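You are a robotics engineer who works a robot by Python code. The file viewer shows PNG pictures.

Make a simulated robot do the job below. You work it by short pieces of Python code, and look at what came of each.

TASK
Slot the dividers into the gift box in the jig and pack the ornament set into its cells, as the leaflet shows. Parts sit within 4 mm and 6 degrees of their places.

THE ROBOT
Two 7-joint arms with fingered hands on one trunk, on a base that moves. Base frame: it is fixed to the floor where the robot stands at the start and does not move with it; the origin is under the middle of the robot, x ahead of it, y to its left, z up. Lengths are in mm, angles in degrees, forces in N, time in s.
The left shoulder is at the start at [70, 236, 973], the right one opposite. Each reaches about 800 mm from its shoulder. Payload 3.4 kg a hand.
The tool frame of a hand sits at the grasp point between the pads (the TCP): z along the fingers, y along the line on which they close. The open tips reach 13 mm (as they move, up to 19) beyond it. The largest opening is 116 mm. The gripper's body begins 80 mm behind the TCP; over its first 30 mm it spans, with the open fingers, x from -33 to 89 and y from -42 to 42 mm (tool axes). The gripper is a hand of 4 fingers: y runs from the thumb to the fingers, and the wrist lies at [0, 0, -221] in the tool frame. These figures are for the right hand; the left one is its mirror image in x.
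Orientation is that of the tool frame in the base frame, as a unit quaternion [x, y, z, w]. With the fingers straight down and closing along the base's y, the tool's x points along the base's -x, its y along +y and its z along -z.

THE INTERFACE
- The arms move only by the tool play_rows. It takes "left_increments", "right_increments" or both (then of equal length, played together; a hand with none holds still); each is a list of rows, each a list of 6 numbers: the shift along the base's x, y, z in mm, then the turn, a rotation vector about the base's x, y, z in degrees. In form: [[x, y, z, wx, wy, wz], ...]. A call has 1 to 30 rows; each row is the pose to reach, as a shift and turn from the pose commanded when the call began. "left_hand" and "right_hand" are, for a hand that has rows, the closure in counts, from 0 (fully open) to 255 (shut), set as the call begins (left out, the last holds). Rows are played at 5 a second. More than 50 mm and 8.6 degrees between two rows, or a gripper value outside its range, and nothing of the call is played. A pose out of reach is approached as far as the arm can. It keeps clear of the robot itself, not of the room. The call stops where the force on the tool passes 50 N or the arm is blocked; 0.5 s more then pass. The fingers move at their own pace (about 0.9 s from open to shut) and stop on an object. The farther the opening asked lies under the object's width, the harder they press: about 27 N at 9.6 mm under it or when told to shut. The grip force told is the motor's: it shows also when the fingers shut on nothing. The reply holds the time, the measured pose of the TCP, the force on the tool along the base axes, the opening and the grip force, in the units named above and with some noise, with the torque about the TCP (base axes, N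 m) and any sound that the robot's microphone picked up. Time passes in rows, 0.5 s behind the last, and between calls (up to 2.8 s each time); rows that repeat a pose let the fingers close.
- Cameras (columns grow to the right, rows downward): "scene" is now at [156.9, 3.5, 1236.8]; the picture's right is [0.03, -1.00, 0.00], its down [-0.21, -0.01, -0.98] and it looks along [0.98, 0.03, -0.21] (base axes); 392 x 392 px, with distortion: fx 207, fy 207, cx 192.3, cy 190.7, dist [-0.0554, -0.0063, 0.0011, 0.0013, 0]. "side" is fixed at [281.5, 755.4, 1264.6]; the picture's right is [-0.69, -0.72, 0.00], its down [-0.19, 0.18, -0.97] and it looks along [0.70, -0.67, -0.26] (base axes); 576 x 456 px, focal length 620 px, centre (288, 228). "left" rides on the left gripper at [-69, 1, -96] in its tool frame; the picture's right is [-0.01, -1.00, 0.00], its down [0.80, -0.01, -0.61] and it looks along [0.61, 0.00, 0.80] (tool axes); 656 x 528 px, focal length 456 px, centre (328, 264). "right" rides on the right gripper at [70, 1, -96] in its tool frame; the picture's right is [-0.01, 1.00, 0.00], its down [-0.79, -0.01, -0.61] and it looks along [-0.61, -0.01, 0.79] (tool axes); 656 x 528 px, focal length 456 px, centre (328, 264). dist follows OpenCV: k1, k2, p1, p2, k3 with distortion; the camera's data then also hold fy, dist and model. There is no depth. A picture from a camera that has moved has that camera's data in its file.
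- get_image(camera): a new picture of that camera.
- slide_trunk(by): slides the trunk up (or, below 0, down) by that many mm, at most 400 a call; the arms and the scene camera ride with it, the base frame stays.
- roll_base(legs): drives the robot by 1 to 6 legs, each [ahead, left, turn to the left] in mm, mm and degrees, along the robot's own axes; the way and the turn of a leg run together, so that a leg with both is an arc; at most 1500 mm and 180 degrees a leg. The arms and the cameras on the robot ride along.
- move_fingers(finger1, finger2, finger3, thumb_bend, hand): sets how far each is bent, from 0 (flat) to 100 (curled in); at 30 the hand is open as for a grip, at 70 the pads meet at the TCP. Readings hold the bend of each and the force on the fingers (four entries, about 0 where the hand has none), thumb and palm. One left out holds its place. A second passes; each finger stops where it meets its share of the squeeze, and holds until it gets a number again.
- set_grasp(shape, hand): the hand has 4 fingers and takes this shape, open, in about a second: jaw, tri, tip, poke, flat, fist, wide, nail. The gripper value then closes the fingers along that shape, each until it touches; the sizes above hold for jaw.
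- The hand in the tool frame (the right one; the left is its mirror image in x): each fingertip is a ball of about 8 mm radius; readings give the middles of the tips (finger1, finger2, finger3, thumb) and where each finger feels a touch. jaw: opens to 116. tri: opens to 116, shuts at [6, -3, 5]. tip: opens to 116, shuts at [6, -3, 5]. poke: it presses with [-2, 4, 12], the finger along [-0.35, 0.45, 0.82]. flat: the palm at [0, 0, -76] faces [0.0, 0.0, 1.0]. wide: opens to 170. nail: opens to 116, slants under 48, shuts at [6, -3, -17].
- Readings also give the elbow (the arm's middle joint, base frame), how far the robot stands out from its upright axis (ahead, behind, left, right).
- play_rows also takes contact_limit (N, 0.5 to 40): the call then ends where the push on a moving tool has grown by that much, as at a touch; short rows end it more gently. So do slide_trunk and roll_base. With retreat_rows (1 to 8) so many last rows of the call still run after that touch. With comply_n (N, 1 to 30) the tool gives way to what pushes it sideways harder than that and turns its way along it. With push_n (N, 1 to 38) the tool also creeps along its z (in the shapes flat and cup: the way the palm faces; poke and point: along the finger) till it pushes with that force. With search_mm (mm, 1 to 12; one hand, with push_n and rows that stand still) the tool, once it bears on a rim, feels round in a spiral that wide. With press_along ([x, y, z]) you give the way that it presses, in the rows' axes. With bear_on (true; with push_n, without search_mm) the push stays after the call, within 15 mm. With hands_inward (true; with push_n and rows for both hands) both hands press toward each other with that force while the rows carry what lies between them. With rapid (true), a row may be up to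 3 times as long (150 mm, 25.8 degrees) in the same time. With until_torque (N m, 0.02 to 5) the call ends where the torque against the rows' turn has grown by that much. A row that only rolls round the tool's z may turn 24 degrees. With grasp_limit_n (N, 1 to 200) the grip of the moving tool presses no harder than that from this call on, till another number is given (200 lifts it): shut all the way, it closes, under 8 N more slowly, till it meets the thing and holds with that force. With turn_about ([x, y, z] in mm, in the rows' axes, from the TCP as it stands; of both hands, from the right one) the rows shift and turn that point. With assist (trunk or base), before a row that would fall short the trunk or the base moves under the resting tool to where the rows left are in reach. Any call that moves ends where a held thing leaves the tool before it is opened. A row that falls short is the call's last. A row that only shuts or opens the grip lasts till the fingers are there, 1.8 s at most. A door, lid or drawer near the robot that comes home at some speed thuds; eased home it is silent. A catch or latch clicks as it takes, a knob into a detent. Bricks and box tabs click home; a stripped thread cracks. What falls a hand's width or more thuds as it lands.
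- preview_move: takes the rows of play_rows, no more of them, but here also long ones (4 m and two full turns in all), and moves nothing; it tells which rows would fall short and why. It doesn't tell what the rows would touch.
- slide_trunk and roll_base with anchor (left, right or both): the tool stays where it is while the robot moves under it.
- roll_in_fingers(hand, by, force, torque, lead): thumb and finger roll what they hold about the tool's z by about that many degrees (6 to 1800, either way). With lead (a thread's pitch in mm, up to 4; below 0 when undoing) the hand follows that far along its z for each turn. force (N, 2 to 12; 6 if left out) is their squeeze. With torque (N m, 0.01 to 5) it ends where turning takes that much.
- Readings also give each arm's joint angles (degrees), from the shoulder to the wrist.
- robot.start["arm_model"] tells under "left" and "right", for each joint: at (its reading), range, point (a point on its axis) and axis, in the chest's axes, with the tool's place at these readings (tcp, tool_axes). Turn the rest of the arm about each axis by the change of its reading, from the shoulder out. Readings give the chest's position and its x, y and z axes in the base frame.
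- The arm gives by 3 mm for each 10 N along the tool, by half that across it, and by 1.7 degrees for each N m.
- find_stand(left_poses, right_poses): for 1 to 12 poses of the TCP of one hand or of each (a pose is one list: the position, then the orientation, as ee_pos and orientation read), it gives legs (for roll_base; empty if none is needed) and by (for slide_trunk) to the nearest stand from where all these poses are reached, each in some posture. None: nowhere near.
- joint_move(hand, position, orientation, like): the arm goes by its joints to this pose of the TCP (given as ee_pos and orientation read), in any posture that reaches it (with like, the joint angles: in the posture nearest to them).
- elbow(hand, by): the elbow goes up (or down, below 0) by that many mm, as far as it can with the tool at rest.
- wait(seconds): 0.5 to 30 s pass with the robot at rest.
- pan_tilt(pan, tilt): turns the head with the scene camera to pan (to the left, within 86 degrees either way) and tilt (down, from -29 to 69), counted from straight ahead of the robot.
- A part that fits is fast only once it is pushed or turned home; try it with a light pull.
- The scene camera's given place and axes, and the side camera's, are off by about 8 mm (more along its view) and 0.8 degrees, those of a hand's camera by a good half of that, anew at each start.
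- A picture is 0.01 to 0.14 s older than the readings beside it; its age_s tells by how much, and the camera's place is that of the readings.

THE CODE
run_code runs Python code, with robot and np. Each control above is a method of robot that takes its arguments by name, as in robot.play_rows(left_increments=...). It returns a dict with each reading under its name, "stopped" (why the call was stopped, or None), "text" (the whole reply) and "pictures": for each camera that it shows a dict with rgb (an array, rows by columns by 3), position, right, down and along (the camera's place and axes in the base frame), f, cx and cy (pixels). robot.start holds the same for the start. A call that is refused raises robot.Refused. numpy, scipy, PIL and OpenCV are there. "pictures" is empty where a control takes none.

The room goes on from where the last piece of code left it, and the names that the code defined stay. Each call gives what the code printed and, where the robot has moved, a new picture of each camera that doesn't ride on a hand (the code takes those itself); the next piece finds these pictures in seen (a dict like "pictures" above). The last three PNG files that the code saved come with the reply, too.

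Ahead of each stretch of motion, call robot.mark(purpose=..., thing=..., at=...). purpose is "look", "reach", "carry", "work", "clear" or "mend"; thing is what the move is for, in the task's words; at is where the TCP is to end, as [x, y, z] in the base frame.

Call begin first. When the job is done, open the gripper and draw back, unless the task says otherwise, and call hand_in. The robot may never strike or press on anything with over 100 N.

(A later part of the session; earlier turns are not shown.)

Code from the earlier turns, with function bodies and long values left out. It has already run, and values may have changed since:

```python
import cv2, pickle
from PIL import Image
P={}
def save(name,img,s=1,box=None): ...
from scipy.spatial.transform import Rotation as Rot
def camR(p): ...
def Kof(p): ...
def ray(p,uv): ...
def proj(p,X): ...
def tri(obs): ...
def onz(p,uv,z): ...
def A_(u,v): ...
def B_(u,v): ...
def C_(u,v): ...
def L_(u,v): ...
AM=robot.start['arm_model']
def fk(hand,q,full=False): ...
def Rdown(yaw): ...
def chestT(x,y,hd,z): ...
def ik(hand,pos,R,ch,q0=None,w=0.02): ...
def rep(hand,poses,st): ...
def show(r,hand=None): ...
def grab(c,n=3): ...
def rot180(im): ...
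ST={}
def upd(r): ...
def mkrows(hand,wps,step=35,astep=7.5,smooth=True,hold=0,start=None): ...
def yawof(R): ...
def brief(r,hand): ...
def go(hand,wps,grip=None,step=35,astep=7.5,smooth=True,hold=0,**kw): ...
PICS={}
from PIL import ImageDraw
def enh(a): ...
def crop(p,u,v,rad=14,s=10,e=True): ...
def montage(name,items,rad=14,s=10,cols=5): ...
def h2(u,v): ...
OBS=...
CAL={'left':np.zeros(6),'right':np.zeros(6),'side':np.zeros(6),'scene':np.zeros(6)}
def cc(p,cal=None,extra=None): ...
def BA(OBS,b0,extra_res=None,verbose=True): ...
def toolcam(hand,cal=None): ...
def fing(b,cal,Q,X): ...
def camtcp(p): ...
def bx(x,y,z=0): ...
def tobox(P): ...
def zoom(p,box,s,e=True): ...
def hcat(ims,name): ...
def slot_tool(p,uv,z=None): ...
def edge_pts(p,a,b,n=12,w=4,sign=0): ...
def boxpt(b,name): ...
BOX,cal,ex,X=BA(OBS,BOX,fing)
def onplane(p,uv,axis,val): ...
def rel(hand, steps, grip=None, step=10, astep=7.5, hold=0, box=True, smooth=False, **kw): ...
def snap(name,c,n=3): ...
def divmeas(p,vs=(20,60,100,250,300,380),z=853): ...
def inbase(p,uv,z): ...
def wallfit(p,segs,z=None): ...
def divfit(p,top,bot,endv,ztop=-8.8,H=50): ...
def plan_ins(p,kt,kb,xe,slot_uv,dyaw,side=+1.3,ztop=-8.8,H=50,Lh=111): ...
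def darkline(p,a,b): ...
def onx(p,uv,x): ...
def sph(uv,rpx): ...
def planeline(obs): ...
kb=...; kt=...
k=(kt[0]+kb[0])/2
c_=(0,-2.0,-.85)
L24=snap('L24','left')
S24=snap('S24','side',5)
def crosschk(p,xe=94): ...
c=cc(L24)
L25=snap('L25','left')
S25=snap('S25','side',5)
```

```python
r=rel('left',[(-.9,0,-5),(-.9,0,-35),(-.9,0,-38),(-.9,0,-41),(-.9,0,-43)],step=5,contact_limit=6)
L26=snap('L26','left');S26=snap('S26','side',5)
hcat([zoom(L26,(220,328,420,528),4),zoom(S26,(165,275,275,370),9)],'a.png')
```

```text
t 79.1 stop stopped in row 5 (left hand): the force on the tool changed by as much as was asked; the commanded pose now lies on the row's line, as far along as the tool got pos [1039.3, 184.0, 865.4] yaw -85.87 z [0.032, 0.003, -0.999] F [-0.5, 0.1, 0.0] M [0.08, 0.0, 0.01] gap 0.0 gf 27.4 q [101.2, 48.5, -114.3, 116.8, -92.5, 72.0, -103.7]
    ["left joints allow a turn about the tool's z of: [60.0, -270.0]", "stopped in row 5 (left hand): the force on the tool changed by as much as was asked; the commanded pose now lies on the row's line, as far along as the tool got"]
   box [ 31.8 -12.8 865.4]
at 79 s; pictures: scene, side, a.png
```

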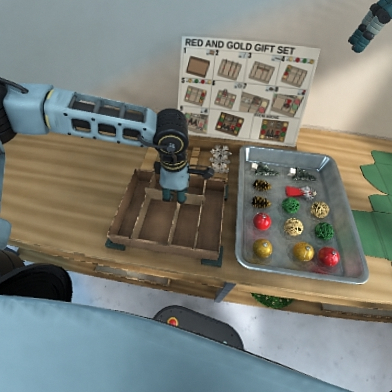

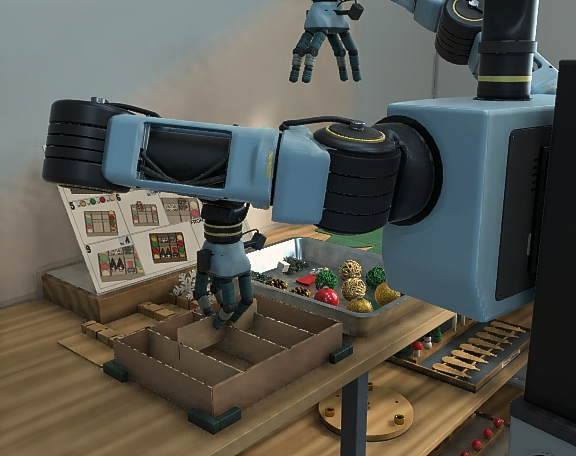

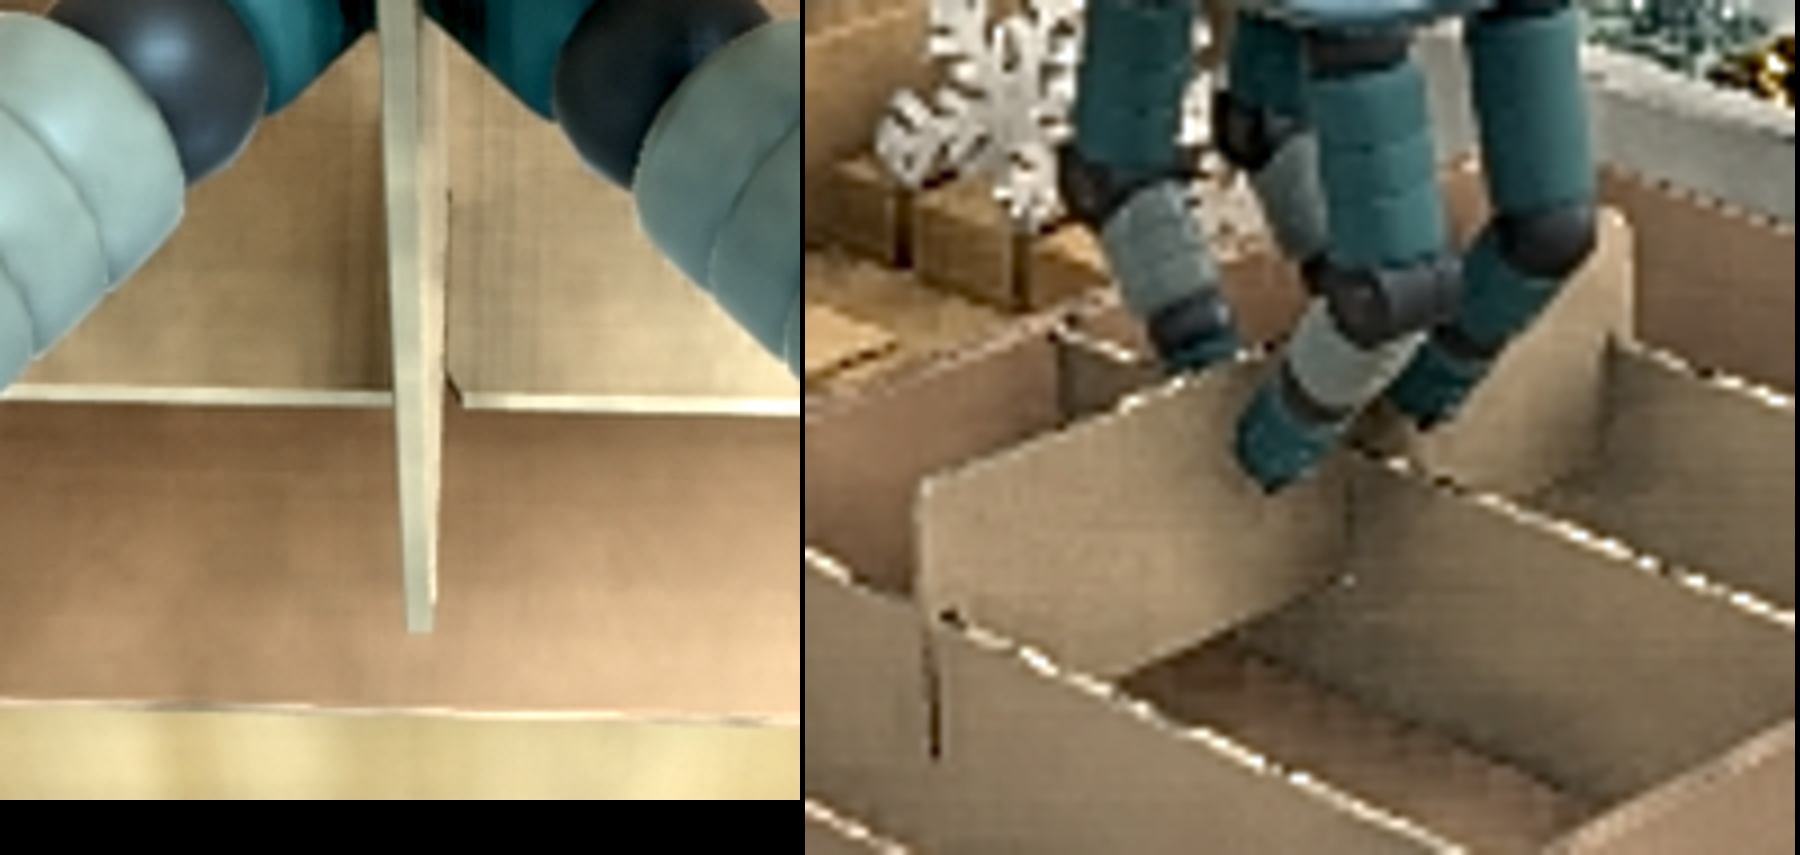

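```python
r=rel('left',[(-.3,1.1,0),(-.3,1.1,-3),(-.3,1.1,-6),(-.3,1.1,-21),(-.3,1.1,-24),(-.3,1.1,-27)],step=4,contact_limit=8)
L27=snap('L27','left');S27=snap('S27','side',5)
hcat([zoom(L27,(220,328,420,528),4),zoom(S27,(165,275,275,370),9)],'a.png')
```

```text
t 80.3 stop stopped in row 3 (left hand): the force on the tool changed by as much as was asked; the commanded pose now lies on the row's line, as far along as the tool got pos [1038.5, 185.3, 864.8] yaw -85.87 z [0.033, -0.0, -0.999] F [-0.2, 0.5, 0.5] M [-0.06, -0.02, 0.03] gap 0.0 gf 26.7 q [101.0, 49.0, -114.3, 117.1, -92.8, 72.0, -103.6]
    ["left joints allow a turn about the tool's z of: [60.0, -270.0]", "stopped in row 3 (left hand): the force on the tool changed by as much as was asked; the commanded pose now lies on the row's line, as far along as the tool got"]
   box [ 31.1 -11.4 864.8]
at 80 s; pictures: scene, side, a.png
```

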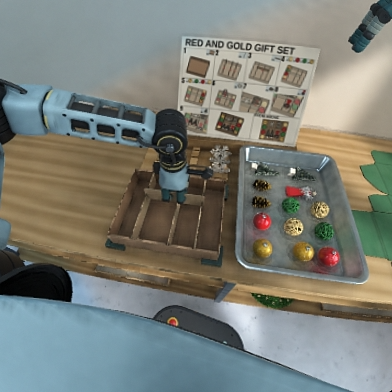

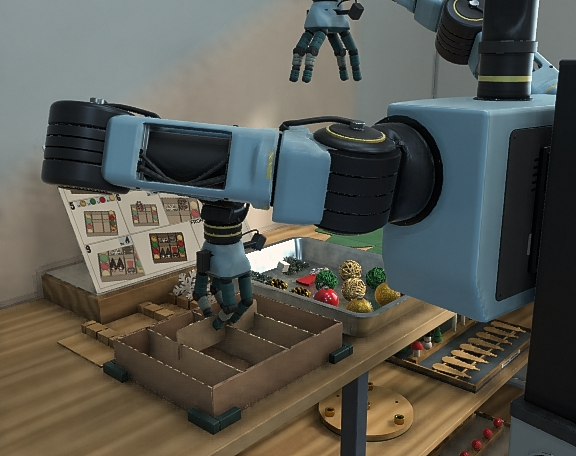

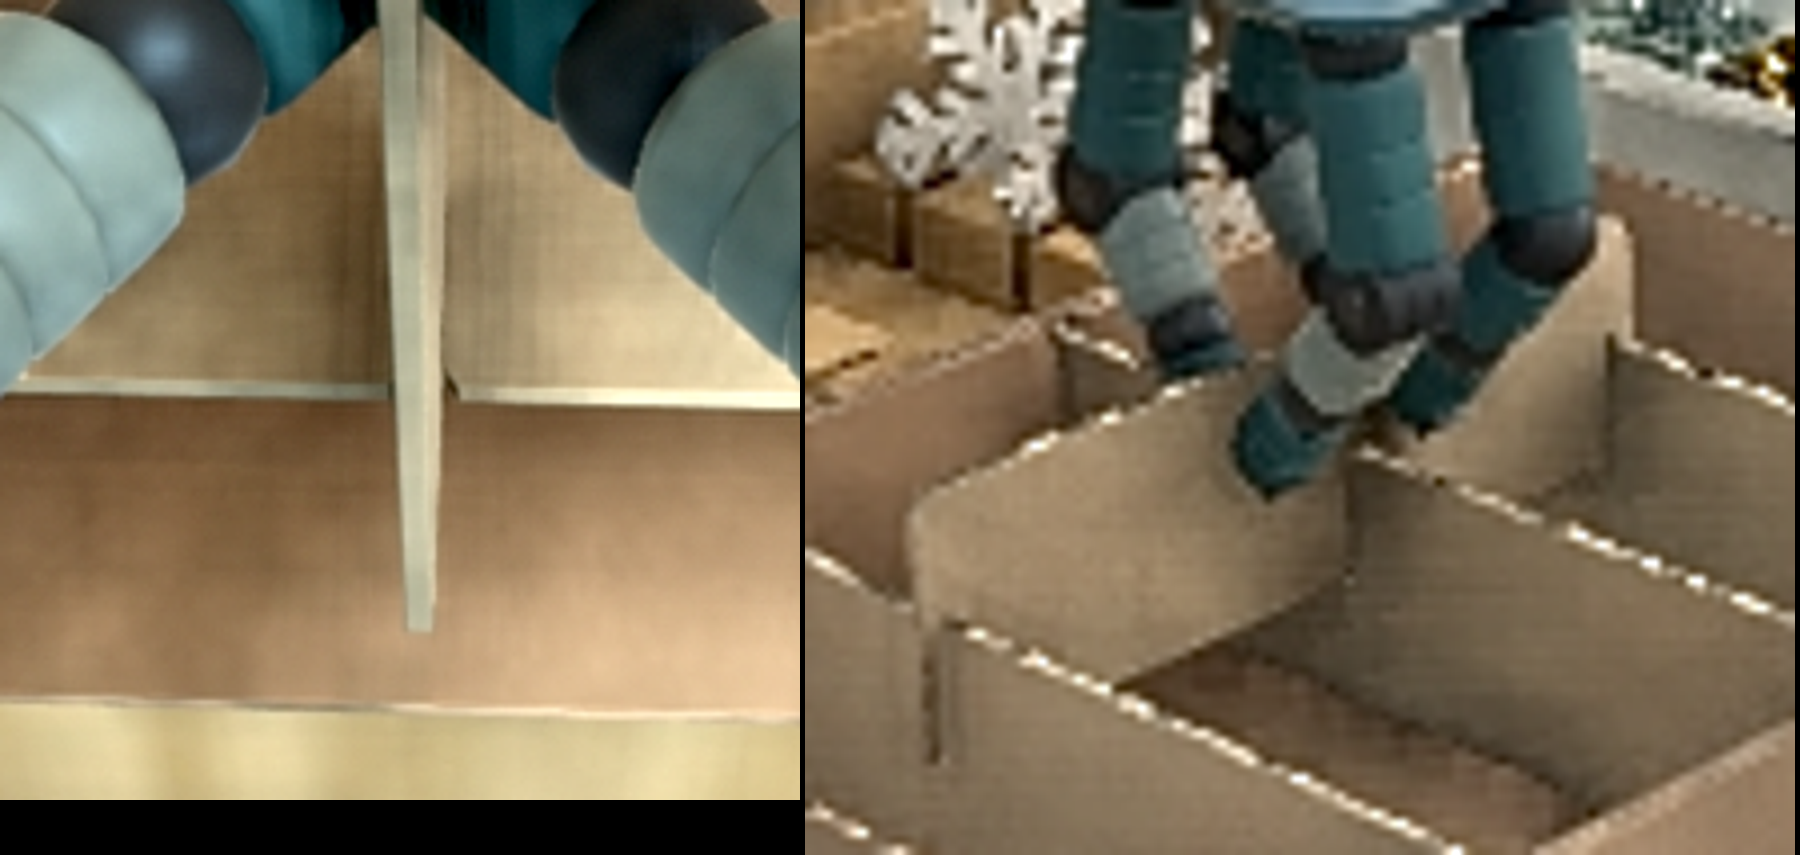

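```python
r=rel('left',[(0,0,0)],hold=5,push_n=12,press_along=[0,0,-1])
print(r['text'][-900:])
L28=snap('L28','left');S28=snap('S28','side',5)
hcat([zoom(L28,(220,328,420,528),4),zoom(S28,(165,275,275,370),9)],'a.png')
```

```text
t 82.2 stop None pos [1035.8, 185.9, 842.7] yaw -85.87 z [0.032, 0.003, -0.999] F [-0.6, 0.7, -0.2] M [0.01, -0.01, 0.02] gap 0.0 gf 26.9 q [98.3, 48.1, -115.5, 115.9, -95.6, 69.7, -103.1]
    ["left joints allow a turn about the tool's z of: [60.0, -270.0]"]
   box [ 28.5 -10.6 842.7]
3]
right_ee_pos: [1135.2, -157.2, 1242.2]
right_orientation: [0.043, 0.999, -0.001, 0.0]
right_force: [-0.4, -0.6, 1.0]
right_mean force: [0.05, 0.02, -0.13]
right_moment: [-0.01, -0.03, -0.01]
right_finger_gap: 115.8
right_gripper_force: 0.0
right_shape: jaw
right_bend: [30.0, 30.0, 30.0, 30.0]
right_finger forces: [0.1, 0.0, 0.0, 0.0, 0.0, 0.0]
right_fingertips: [[19.0, 65.4, 4.8], [-19.5, 65.7, 5.0], [-18.5, -66.0, 4.5], [19.1, -65.7, 4.7]]
right_joint angles: [131.0, 7.1, -117.2, 31.2, -51.2, 114.5, 112.7]
right_elbow: [870.4, -216.5, 1324.8]
left joints allow a turn about the tool's z of: [60.0, -270.0]
trunk travel left (down, up): [-659.0, 281.0]
robot x, y, heading: [603.6, 48.4, -4.8]
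stands out: [593.0, 263.0, 494.0, 317.0]
chest position: [609.2, 49.2, 1152.4]
chest axes: [[0.9964, -0.0849, -0.003], [0.0849, 0.9964, -0.0005], [0.0031, 0.0003, 1.0]]
head pan, tilt: [20.1, 55.0]
at 82 s; pictures: scene, side, a.png
```

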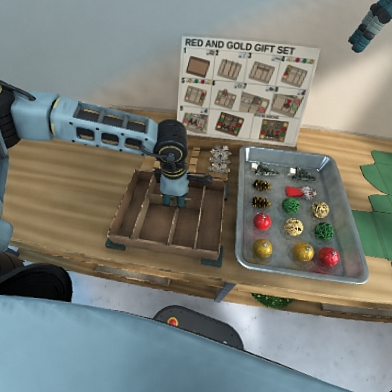

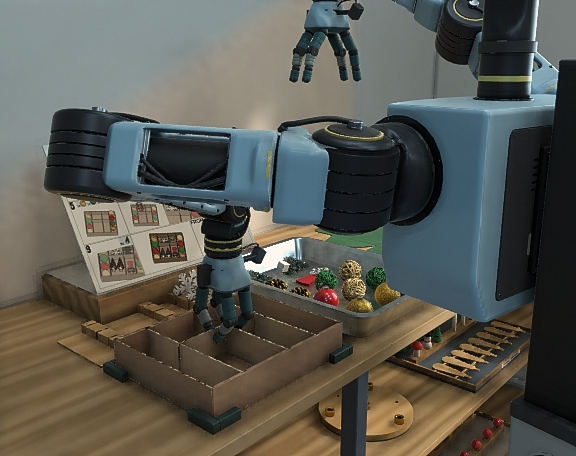

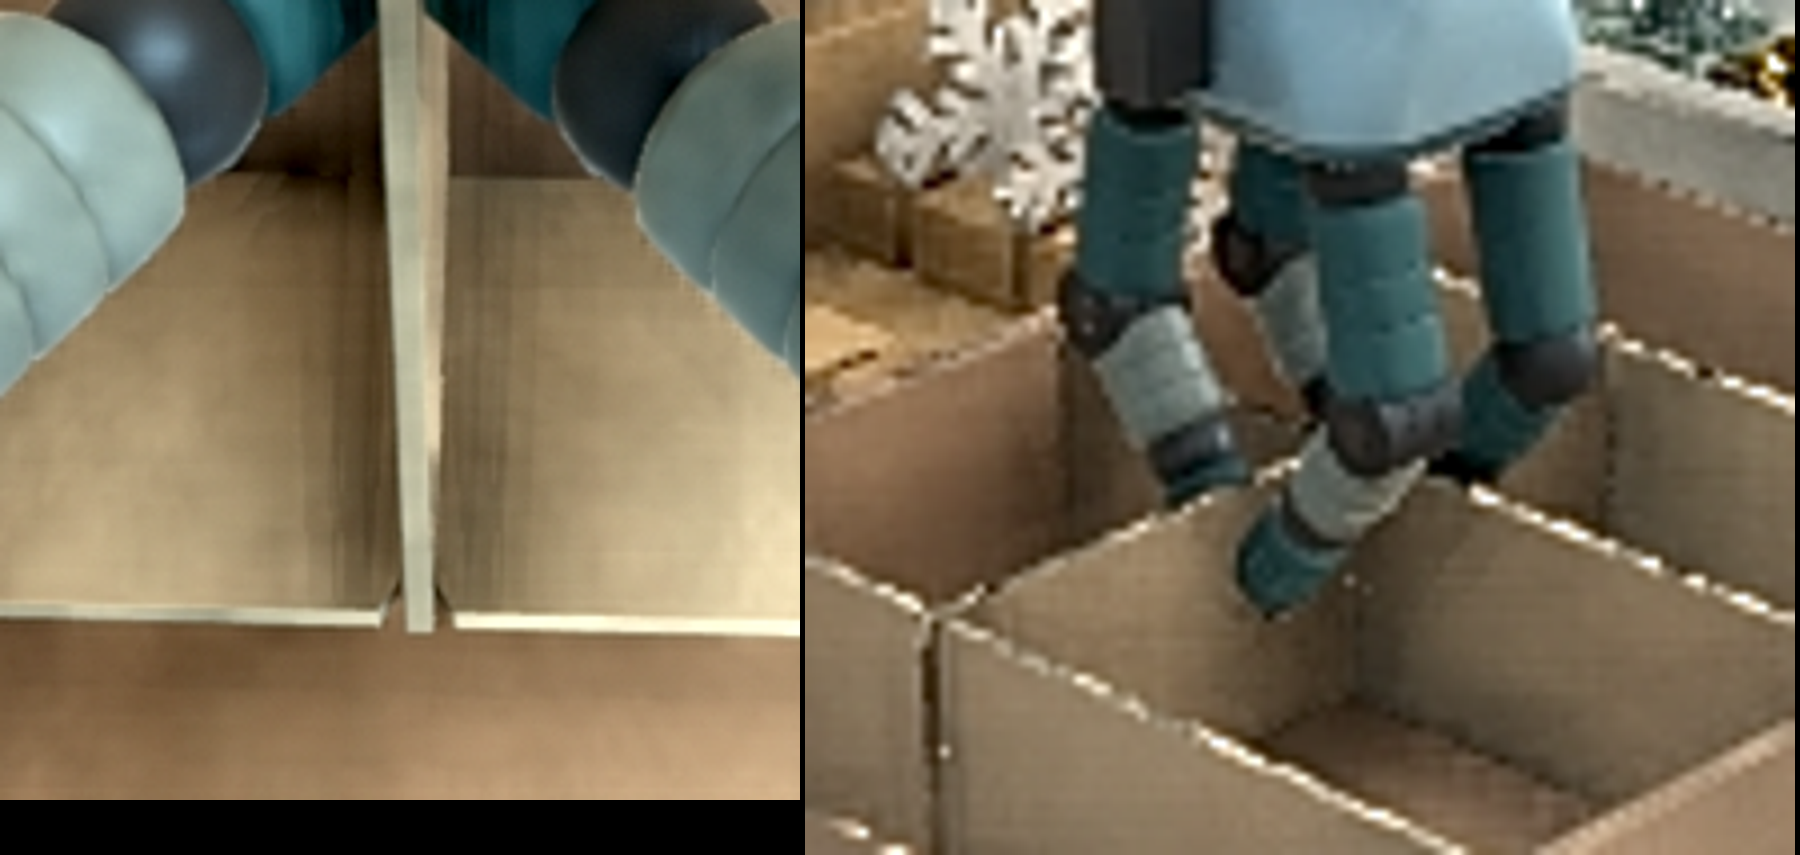

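```python
r=rel('left',[(0,0,-5)],step=2,contact_limit=7)
L29=snap('L29','left');S29=snap('S29','side',5)
hcat([zoom(L29,(220,328,420,528),4),zoom(S29,(165,275,275,370),9)],'a.png')
```

```text
t 83.6 stop stopped in row 3 (left hand): the force on the tool changed by as much as was asked; the commanded pose now lies on the row's line, as far along as the tool got pos [1035.7, 185.9, 842.3] yaw -85.87 z [0.032, 0.003, -0.999] F [-0.7, 0.0, 2.8] M [0.0, -0.01, 0.02] gap 0.0 gf 27.3 q [98.1, 48.1, -115.5, 115.9, -95.7, 69.7, -103.1]
    ["left joints allow a turn about the tool's z of: [60.0, -270.0]", "stopped in row 3 (left hand): the force on the tool changed by as much as was asked; the commanded pose now lies on the row's line, as far along as the tool got"]
   box [ 28.4 -10.6 842.3]
at 84 s; pictures: scene, side, a.png
```

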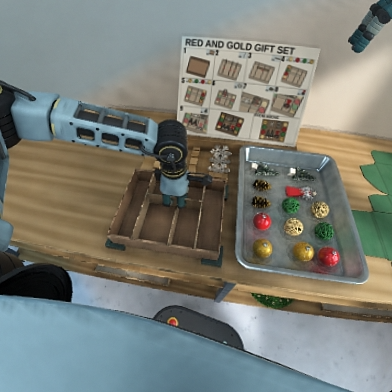

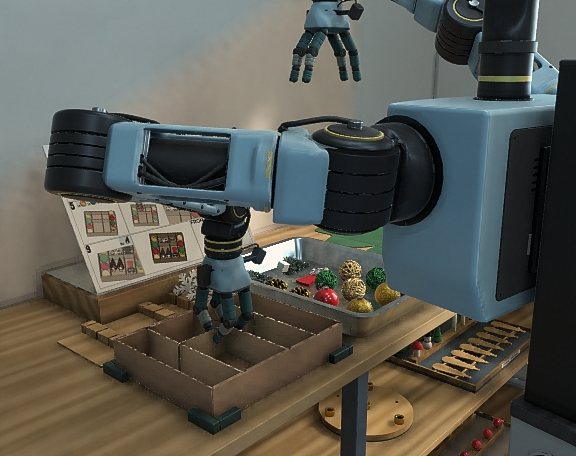

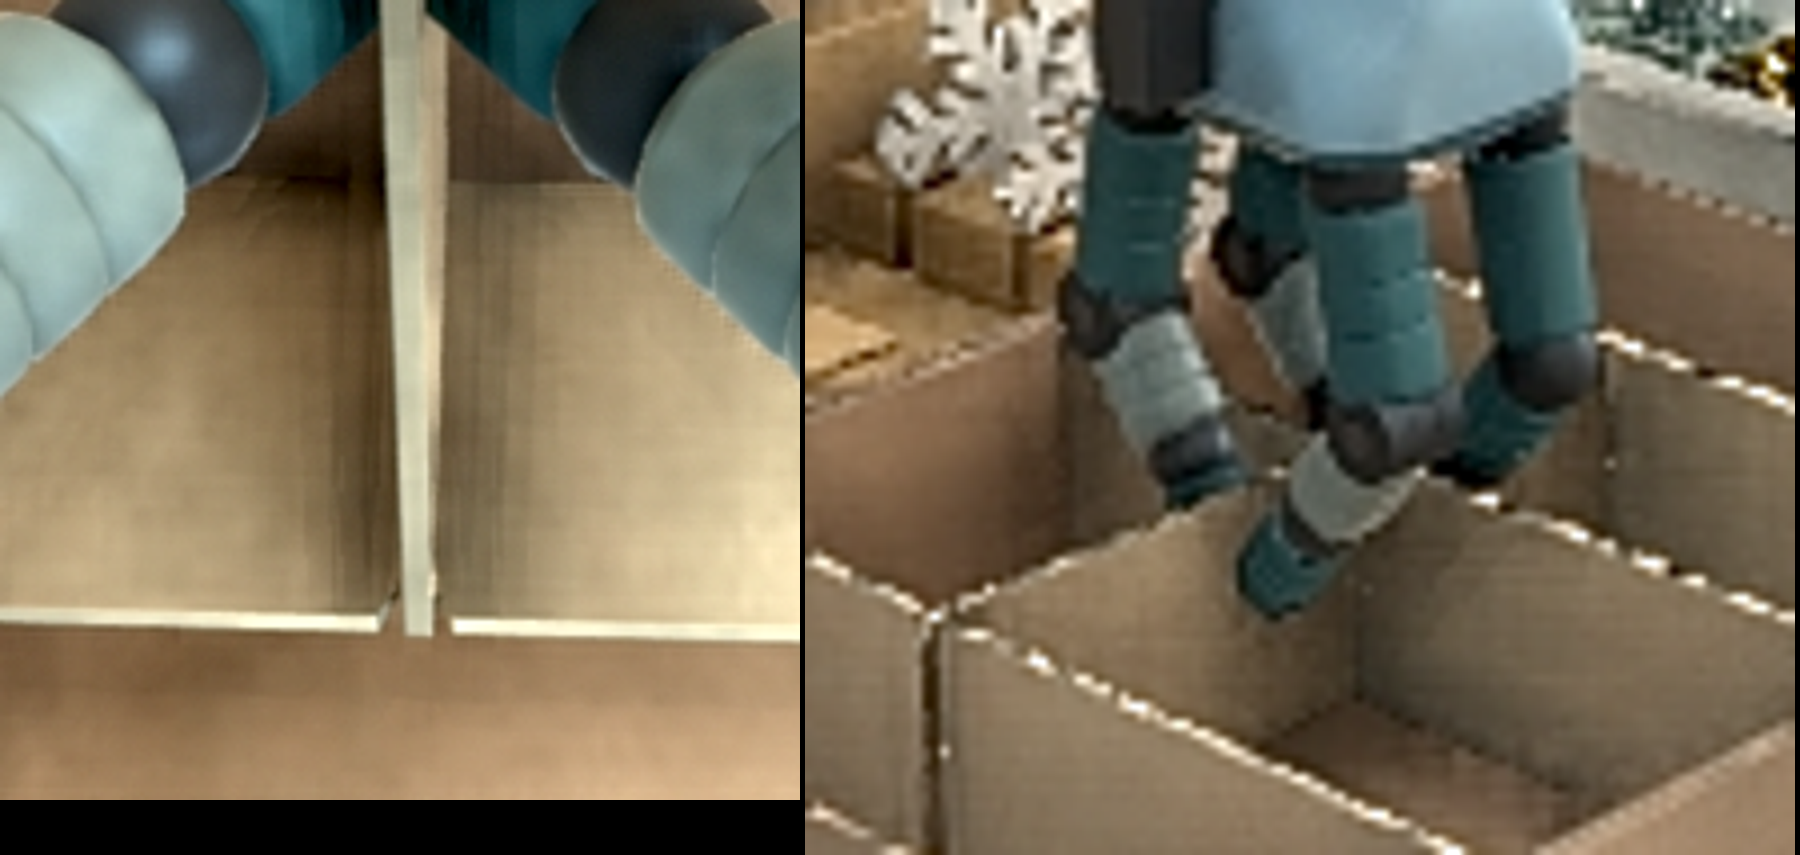

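```python
R1=snap('R1b','right',12)
def F_(u,v): return (585-u/7-.5,335-v/7-.5)
src=np.float32([F_(795,640),F_(1335,564),F_(1392,934),F_(875,1012)])
s=5;W,H=285,229
def rect(p,src,name,pad=12):
    dst=np.float32([[0,0],[W,0],[W,H],[0,H]])*s+pad*s
    Hm=cv2.getPerspectiveTransform(np.float32(src),dst)
    im=Image.fromarray(cv2.warpPerspective(p['rgb'],Hm,((W+2*pad)*s,(H+2*pad)*s),flags=cv2.INTER_CUBIC));d=ImageDraw.Draw(im)
    for y in range(-140,141,20):
        u=(W/2-y+pad)*s;d.line([u,0,u,25],fill=(0,0,255));d.text((u+2,26),str(y),fill=(0,0,255))
    for x in range(-100,101,20):
        v=(H/2-x+pad)*s;d.line([0,v,25,v],fill=(0,0,255));d.text((26,v),str(x),fill=(0,0,255))
    for y in(81,-13.4,-80): u=(W/2-y+pad)*s;d.line([u,pad*s-15,u,pad*s+15],fill=(0,255,255))
    v=(H/2-30.5+pad)*s;d.line([pad*s-15,v,pad*s+15,v],fill=(0,255,255))
    im.save(name)
rect(R1,src,'a.png')
R0=P['right'];R0['cam']='right';PICS['R0']=R0
save('b.png',R0['rgb'],5,(235,385,455,528))
```

```text
at 84 s; pictures: a.png, b.png
```

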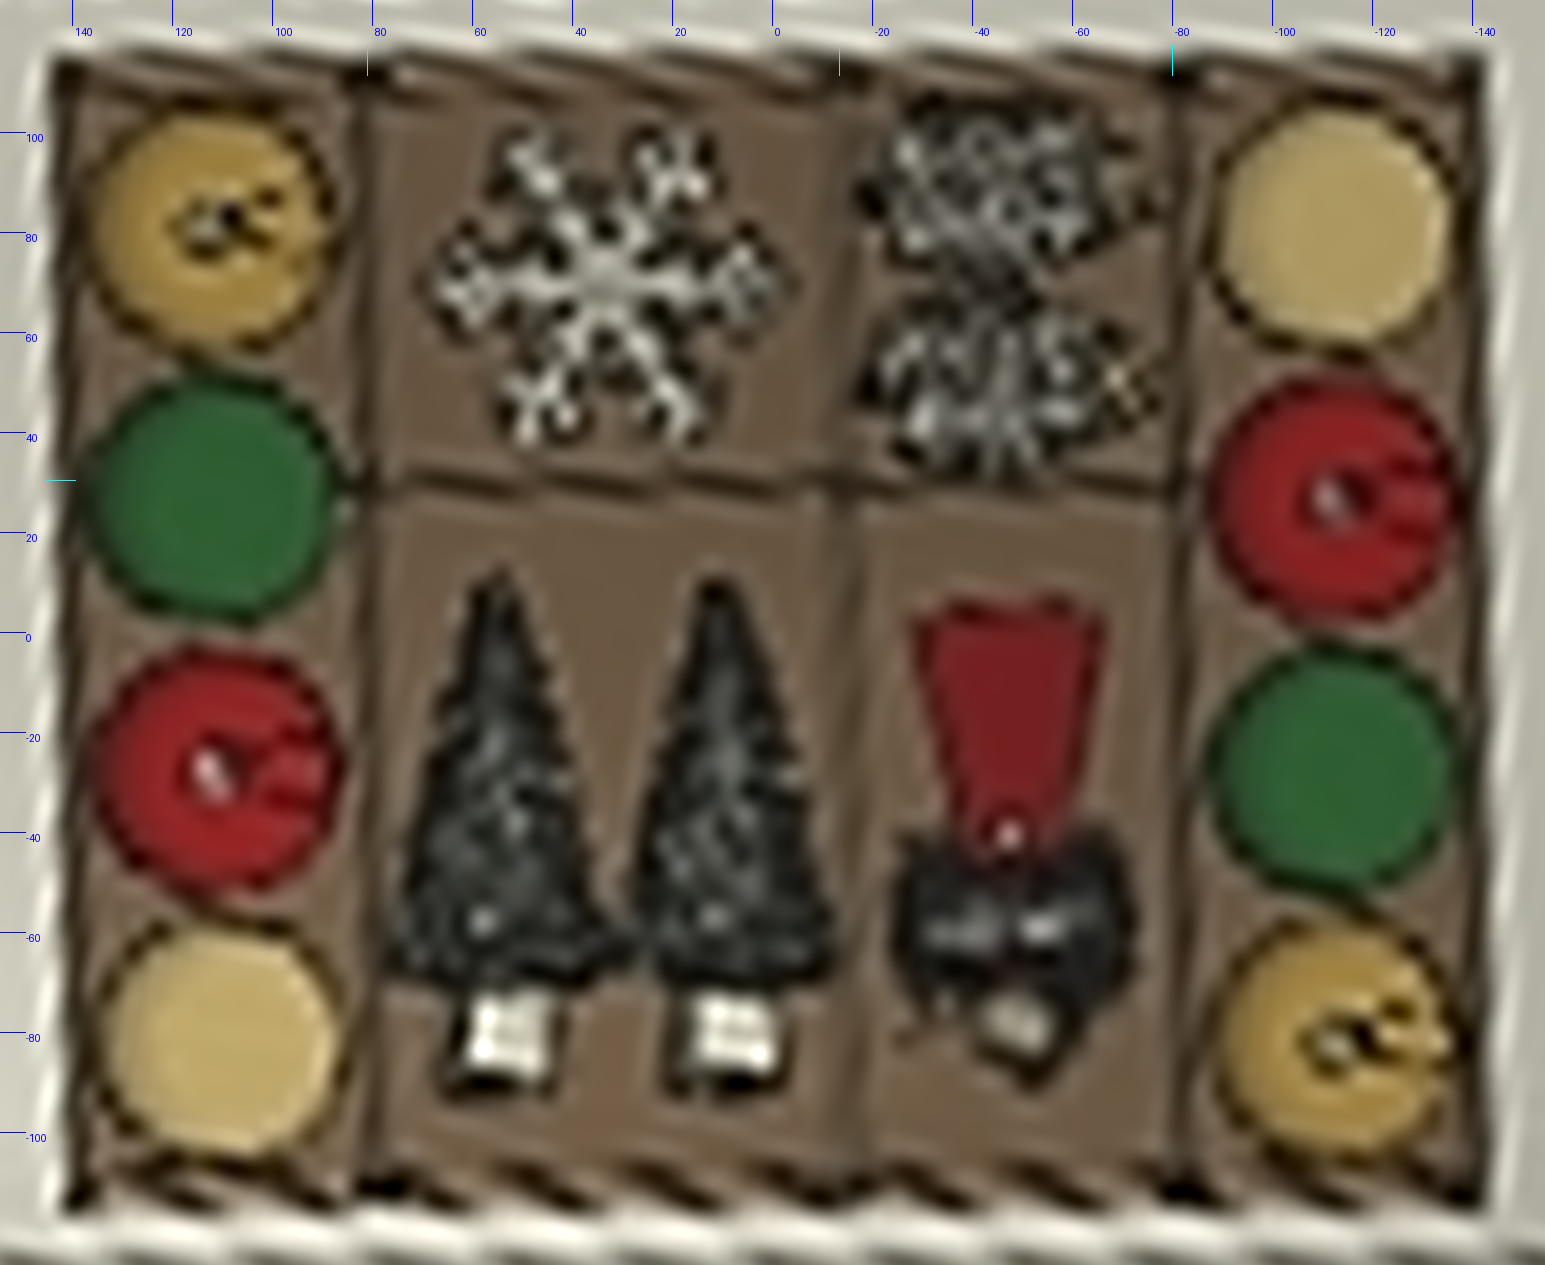

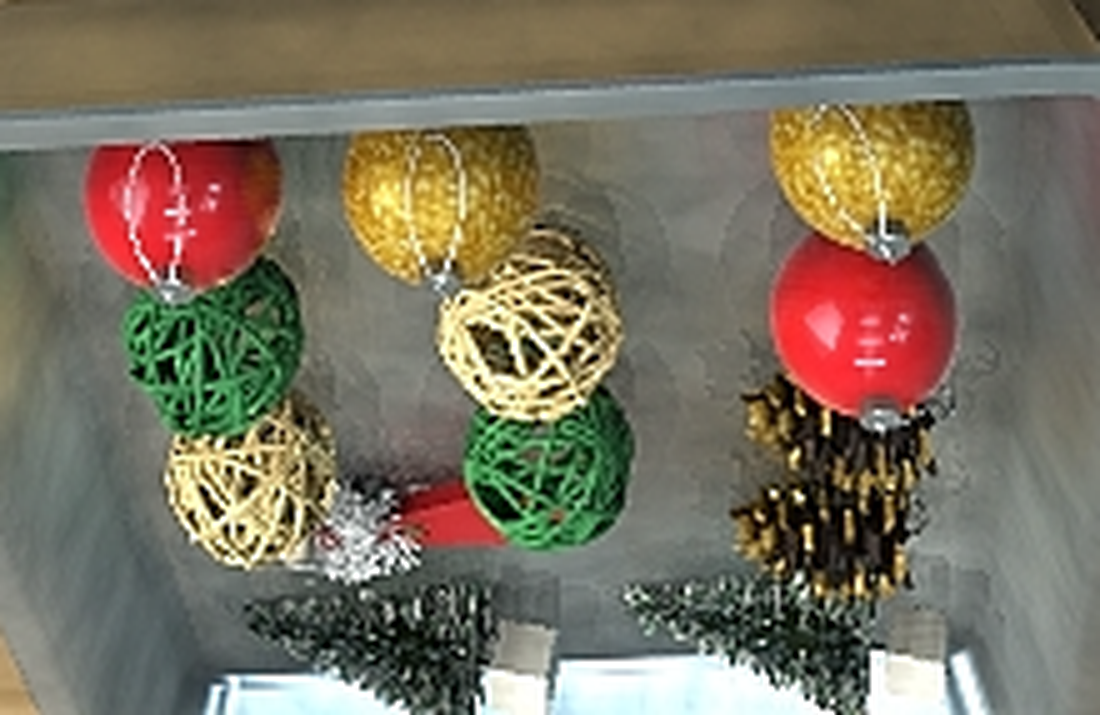

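```python
def c1(u,v): return (95+u/5-.4,25+v/5-.4)
def r0(u,v): return (235+u/5-.4,385+v/5-.4)
def B2(u,v): return (200+u/5-.4,220+v/5-.4)
def R1c(u,v): return (485-u/6-.5,150-v/6-.5)
OB2={k:v for k,v in OBS.items()}
OB2.update({('C1','NL'):c1(57,1052),('C1','NR'):c1(620,1135),('C1','FL'):c1(196,722),('C1','FR'):c1(657,773),('C1','s2'):c1(355,1097),('C1','s3'):c1(490,1117),
('C1','red1'):c1(837,982),('C1','gold1'):c1(838,1115),('C1','rat1'):c1(995,1008),('C1','grn1'):c1(980,903),('C1','gold2'):c1(1045,1133),('C1','red2'):c1(1170,1157),('C1','grn2'):c1(1147,1029),('C1','rat2'):c1(1126,923),
('R0','red1'):r0(864,324),('R0','gold1'):r0(872,150),('R0','rat1'):r0(531,330),('R0','grn1'):r0(549,466),('R0','gold2'):r0(442,187),('R0','red2'):r0(183,192),('R0','grn2'):r0(213,343),('R0','rat2'):r0(252,481),
('S0','red1'):B2(632,403),('S0','rat1'):B2(768,347),('S0','grn1'):B2(632,305),('S0','gold2'):B2(938,372),('S0','red2'):B2(1035,330),('S0','grn2'):B2(887,291),('S0','rat2'):B2(752,254),
('L1','gold1'):h2(1184,78),
('C1','lfBR'):c1(1003,607),('S0','lfBR'):L_(1135,655),('R1','lfBR'):h2(700,397),
('C1','lfTR'):c1(1128,116),('S0','lfTR'):L_(905,65),('R1','lfTR'):h2(768,945),
('C1','cb1'):c1(797,703),('R1','cb1'):R1c(143,333),('C1','cb2'):c1(988,728),('R1','cb2'):R1c(828,214),('S0','cb2'):B2(424,213),('R0','cb1'):r0(915,632),('R0','cb2'):r0(525,645)})
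del OB2[('R0','cb1')],OB2[('R0','cb2')]
PICS['R1']=PICS['R1b']
_b,cal,ex,X2=BA(OB2,BOX,fing)
for k in('scene','right','side'):CAL[k]=cal[k]
for n,pn,rp in(('red1','R0',93/5),('rat1','R0',92/5),('grn1','R0',85/5),('red1','S0',62.5/5),('gold2','S0',63/5),('rat2','S0',57/5)):
    c=cc(PICS[pn]);d=X2[n]-c['position'];dep=d@c['along'];print(n,pn,'radius',rp/c['f']*dep*dep/np.linalg.norm(d), rp/c['f']*dep)
```

```text
box [1006.6, 193.79, 4.92, 854.99, 228.45, 285.09, 81.04, -13.3, -79.81] sd [0.53, 0.76, 0.2, 2.79, 0.59, 0.83, 0.41, 0.44, 0.48]
left [1.68, -2.51, -1.74, 0.39, -0.33, 0.42] sd [0.52, 1.78, 2.24, 0.13, 0.17, 0.17]
right [0.79, 1.39, 1.25, -0.01, 0.1, -0.12] sd [2.4, 2.55, 3.03, 0.25, 0.26, 0.25]
scene [4.15, 3.44, 1.6, 0.58, 0.39, 0.67] sd [3.1, 3.34, 2.84, 0.31, 0.3, 0.21]
side [-2.25, -5.82, -1.45, -0.08, -0.29, 0.0] sd [3.54, 3.74, 3.0, 0.17, 0.21, 0.18]
C1 [-0.01, -0.03, -0.02, 0.0, -0.01, -0.01]
L1 [0.13, -0.02, 0.08, -0.01, -0.02, -0.01]
L2 [-0.23, -0.22, -0.1, -0.03, 0.03, -0.01]
L3 [0.56, 0.3, 0.03, 0.01, -0.05, -0.01]
L4 [-0.03, 0.36, 0.14, 0.03, 0.01, -0.0]
L5 [-0.8, -0.43, -0.19, -0.02, 0.02, -0.0]
L6 [0.21, 0.02, 0.02, 0.01, -0.01, 0.02]
R0 [-0.03, -0.04, -0.08, -0.01, 0.03, -0.0]
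R1 [0.07, 0.06, 0.09, 0.01, -0.03, 0.01]
S0 [0.01, 0.01, 0.04, 0.0, 0.0, 0.0]
cb1 [1234.2  -20.3  833.3]
cb2 [1243.4 -145.   835.4]
d1 [1258.1  364.1  852.8]
d2 [1221.7  360.6  853.1]
d3 [1186.1  357.4  853.3]
gold1 [957.7 -63.5 830. ]
gold2 [ 973.  -167.7  829.7]
grn1 [1109.2 -138.7  828.7]
grn2 [1047.7 -229.4  827.4]
jg [1120.1  358.9  816.1]
lfBR [1340.  -148.3  853.4]
lfTR [1487.5 -135.7 1115.9]
n1 [1268.8  226.3  854.9]
n2 [1234.   224.4  850.9]
n3 [1197.7  220.1  854.5]
rat1 [1040.7 -144.9  827.7]
rat2 [1116.4 -223.1  829. ]
red1 [1034.2  -57.7  829.9]
red2 [ 973.9 -231.5  830.3]
rk [1135.8  354.8  804.7]
x [1151.7  321.4  852.6]
big [(('C1', 'NR'), [-0.1, 4.8])] cost 38.93520667343975
red1 R0 radius 22.335434616107953 24.411364926790714
rat1 R0 radius 22.57120040177597 24.388585292536487
grn1 R0 radius 21.773077569640186 24.05164263171735
red1 S0 radius 23.638256253996442 23.840805092283652
gold2 S0 radius 24.2078226462266 24.65166633018254
rat2 S0 radius 24.646884565654574 24.82862234265783
at 84 s; pictures: none, as the robot has not moved
```

```python
def Rt(yaw,tilt=0,az=None):
    # hand down with the given yaw; the wrist leans by tilt toward azimuth az (base frame, degrees)
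    if not tilt:return Rdown(yaw)
    a=np.radians(az);return Rot.from_rotvec(np.array([-np.sin(a),np.cos(a),0])*tilt,degrees=True)*Rdown(yaw)
def ik6(hand,pos,R,ch):
    # ignore joint 7's limit
    rg=AM[hand]['range'];old=rg[6];rg[6]=[-720,720]
    q,e=ik(hand,pos,R,ch,q0=np.array([100,35,-112,80,-80,75,0.]));rg[6]=old;return q,e
need={'gold1':([958,-63,846],Rdown(5)),'red2':([974,-231,846],Rdown(5)),'rat2':([1116,-223,846],Rdown(5)),'tree2':([1243,-175,830],Rdown(5)),'tree2up':([1243,-175,900],Rdown(5)),'flake':([1279,105,865],Rdown(5)),'flakeup':([1279,105,930],Rdown(5)),
'NL':(bx(-81,111,846),Rt(5,15,5)),'NR':(bx(-81,-111,846),Rt(5,15,5)),'R2':(bx(-27,-111,846),Rdown(5)),'FR':(bx(81,-111,846),Rt(5,15,185)),'FL':(bx(81,111,846),Rt(5,15,185)),'ang':(bx(-55,-47,820),Rdown(5)),'tr':(bx(-60,56,825),Rdown(5))}
for hand,sts in(('left',[(610,-100,-15,1170),(610,-140,-5,1170),(600,-60,-25,1170),(610,-170,-10,1170)]),('right',[(600,130,20,1170),(605,170,12,1170)])):
  for st in sts:
    ch=chestT(*st);print(hand,st,'sh',ch[0]+ch[1]@np.array([67,236 if hand=='left' else -236,0]))
    print('   ',' | '.join('%s e%.0f j2 %.0f j4 %.0f j7 %.0f'%(k,e,q[1],q[3],q[6]) for k,(q,e) in ((k,ik6(hand,p,R.as_matrix(),ch)) for k,(p,R) in need.items())))
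```

```text
left (610, -100, -15, 1170) sh [ 735.8  110.6 1170. ]
    gold1 e0 j2 45 j4 129 j7 16 | red2 e0 j2 9 j4 96 j7 17 | rat2 e0 j2 7 j4 66 j7 -12 | tree2 e9 j2 -8 j4 12 j7 -50 | tree2up e3 j2 -8 j4 13 j7 -50 | flake e0 j2 39 j4 49 j7 -62 | flakeup e0 j2 41 j4 52 j7 -60 | NL e0 j2 117 j4 123 j7 -64 | NR e0 j2 79 j4 134 j7 -17 | R2 e0 j2 80 j4 135 j7 -13 | FR e0 j2 75 j4 124 j7 -14 | FL e0 j2 109 j4 114 j7 -60 | ang e0 j2 96 j4 139 j7 -23 | tr e0 j2 117 j4 135 j7 -49
left (610, -140, -5, 1170) sh [ 697.3   89.3 1170. ]
    gold1 e0 j2 40 j4 125 j7 7 | red2 e0 j2 4 j4 94 j7 10 | rat2 e0 j2 -2 j4 58 j7 -20 | tree2 e26 j2 -14 j4 12 j7 -53 | tree2up e19 j2 -15 j4 12 j7 -54 | flake e5 j2 13 j4 12 j7 -81 | flakeup e1 j2 13 j4 13 j7 -81 | NL e0 j2 102 j4 113 j7 -68 | NR e0 j2 69 j4 126 j7 -25 | R2 e0 j2 70 j4 127 j7 -21 | FR e0 j2 64 j4 115 j7 -22 | FL e0 j2 92 j4 103 j7 -66 | ang e0 j2 85 j4 131 j7 -31 | tr e0 j2 103 j4 126 j7 -54
left (600, -60, -25, 1170) sh [ 760.5  125.6 1170. ]
    gold1 e0 j2 50 j4 131 j7 23 | red2 e0 j2 15 j4 96 j7 21 | rat2 e0 j2 16 j4 69 j7 -7 | tree2 e1 j2 1 j4 15 j7 -46 | tree2up e0 j2 9 j4 32 j7 -38 | flake e0 j2 54 j4 61 j7 -54 | flakeup e0 j2 56 j4 64 j7 -53 | NL e0 j2 130 j4 130 j7 -62 | NR e0 j2 88 j4 138 j7 -11 | R2 e0 j2 89 j4 140 j7 -7 | FR e0 j2 85 j4 129 j7 -9 | FL e0 j2 121 j4 121 j7 -55 | ang e0 j2 105 j4 144 j7 -16 | tr e0 j2 127 j4 141 j7 -43
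left (610, -170, -10, 1170) sh [ 717.    50.8 1170. ]
    gold1 e0 j2 55 j4 133 j7 5 | red2 e0 j2 16 j4 106 j7 14 | rat2 e0 j2 13 j4 74 j7 -15 | tree2 e3 j2 -7 j4 12 j7 -56 | tree2up e0 j2 1 j4 28 j7 -49 | flake e0 j2 32 j4 32 j7 -76 | flakeup e0 j2 35 j4 38 j7 -73 | NL e0 j2 111 j4 111 j7 -76 | NR e0 j2 85 j4 130 j7 -31 | R2 e0 j2 86 j4 131 j7 -28 | FR e0 j2 78 j4 119 j7 -27 | FL e0 j2 102 j4 101 j7 -74 | ang e0 j2 100 j4 132 j7 -39 | tr e0 j2 114 j4 124 j7 -63
right (600, 130, 20, 1170) sh [ 743.7  -68.9 1170. ]
    gold1 e0 j2 96 j4 143 j7 156 | red2 e0 j2 123 j4 129 j7 113 | rat2 e0 j2 94 j4 100 j7 111 | tree2 e0 j2 63 j4 62 j7 103 | tree2up e0 j2 66 j4 67 j7 105 | flake e0 j2 19 j4 34 j7 119 | flakeup e0 j2 21 j4 39 j7 121 | NL e0 j2 3 j4 90 j7 177 | NR e0 j2 55 j4 127 j7 174 | R2 e0 j2 57 j4 128 j7 178 | FR e0 j2 55 j4 117 j7 173 | FL e0 j2 9 j4 80 j7 181 | ang e0 j2 42 j4 123 j7 189 | tr e0 j2 20 j4 107 j7 194
right (605, 170, 12, 1170) sh [ 719.6  -46.9 1170. ]
    gold1 e0 j2 90 j4 138 j7 148 | red2 e0 j2 112 j4 122 j7 109 | rat2 e0 j2 83 j4 91 j7 105 | tree2 e0 j2 49 j4 48 j7 93 | tree2up e0 j2 53 j4 54 j7 96 | flake e4 j2 3 j4 12 j7 106 | flakeup e0 j2 5 j4 16 j7 108 | NL e0 j2 -0 j4 91 j7 174 | NR e0 j2 51 j4 124 j7 167 | R2 e0 j2 53 j4 126 j7 171 | FR e0 j2 50 j4 114 j7 166 | FL e0 j2 5 j4 81 j7 177 | ang e0 j2 40 j4 122 j7 183 | tr e0 j2 18 j4 108 j7 190
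at 84 s; pictures: none, as the robot has not moved
```

```python
robot.mark(purpose='clear',thing='cross divider',at=list(ST['left'][0]+[0,0,90]))
p0,R0_=ST['left']
r=go('left',[(p0+[0,0,1],R0_,1),(p0+[0,0,35],R0_,20),(p0+[-25,-20,110],Rdown(-76),30)],grip=212,smooth=False)
S30=snap('S30','side');L30=snap('L30','left')
robot.mark(purpose='reach',thing='straw ball',at=[1041,-145,849])
r=upd(robot.roll_base(legs=[[42,-194,-10]]));brief(r,'left');print(r['robot x, y, heading'],r['right_ee_pos'],r['chest position'])
r=upd(robot.pan_tilt(pan=42,tilt=55))
L31=snap('L31','left');C31=snap('C31','scene',5)
save('a.png',L31['rgb'],2);save('b.png',L30['rgb'],2)
```

```text
t 86.1 stop None pos [1011.5, 166.3, 951.8] yaw -76.03 z [0.0, 0.0, -1.0] F [-0.4, 0.0, -0.3] M [0.0, 0.0, -0.01] gap 18.7 gf 0.0 q [109.6, 48.8, -106.8, 121.4, -80.2, 81.7, -91.1]
    ["left joints allow a turn about the tool's z of: [80.0, -270.0]"]
t 88.2 stop None pos [1031.9, -111.1, 951.5] yaw -86.44 z [0.0, 0.0, -1.0] F [-0.5, 0.1, 0.1] M [-0.01, -0.02, 0.02] gap 18.7 gf 0.1 q [109.6, 48.8, -106.8, 121.4, -80.2, 81.7, -91.1]
[609.7, -155.4, -15.4] [1096.1, -452.7, 1242.3] [614.3, -154.3, 1153.0]
at 89 s; pictures: scene, side, a.png, b.png
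```

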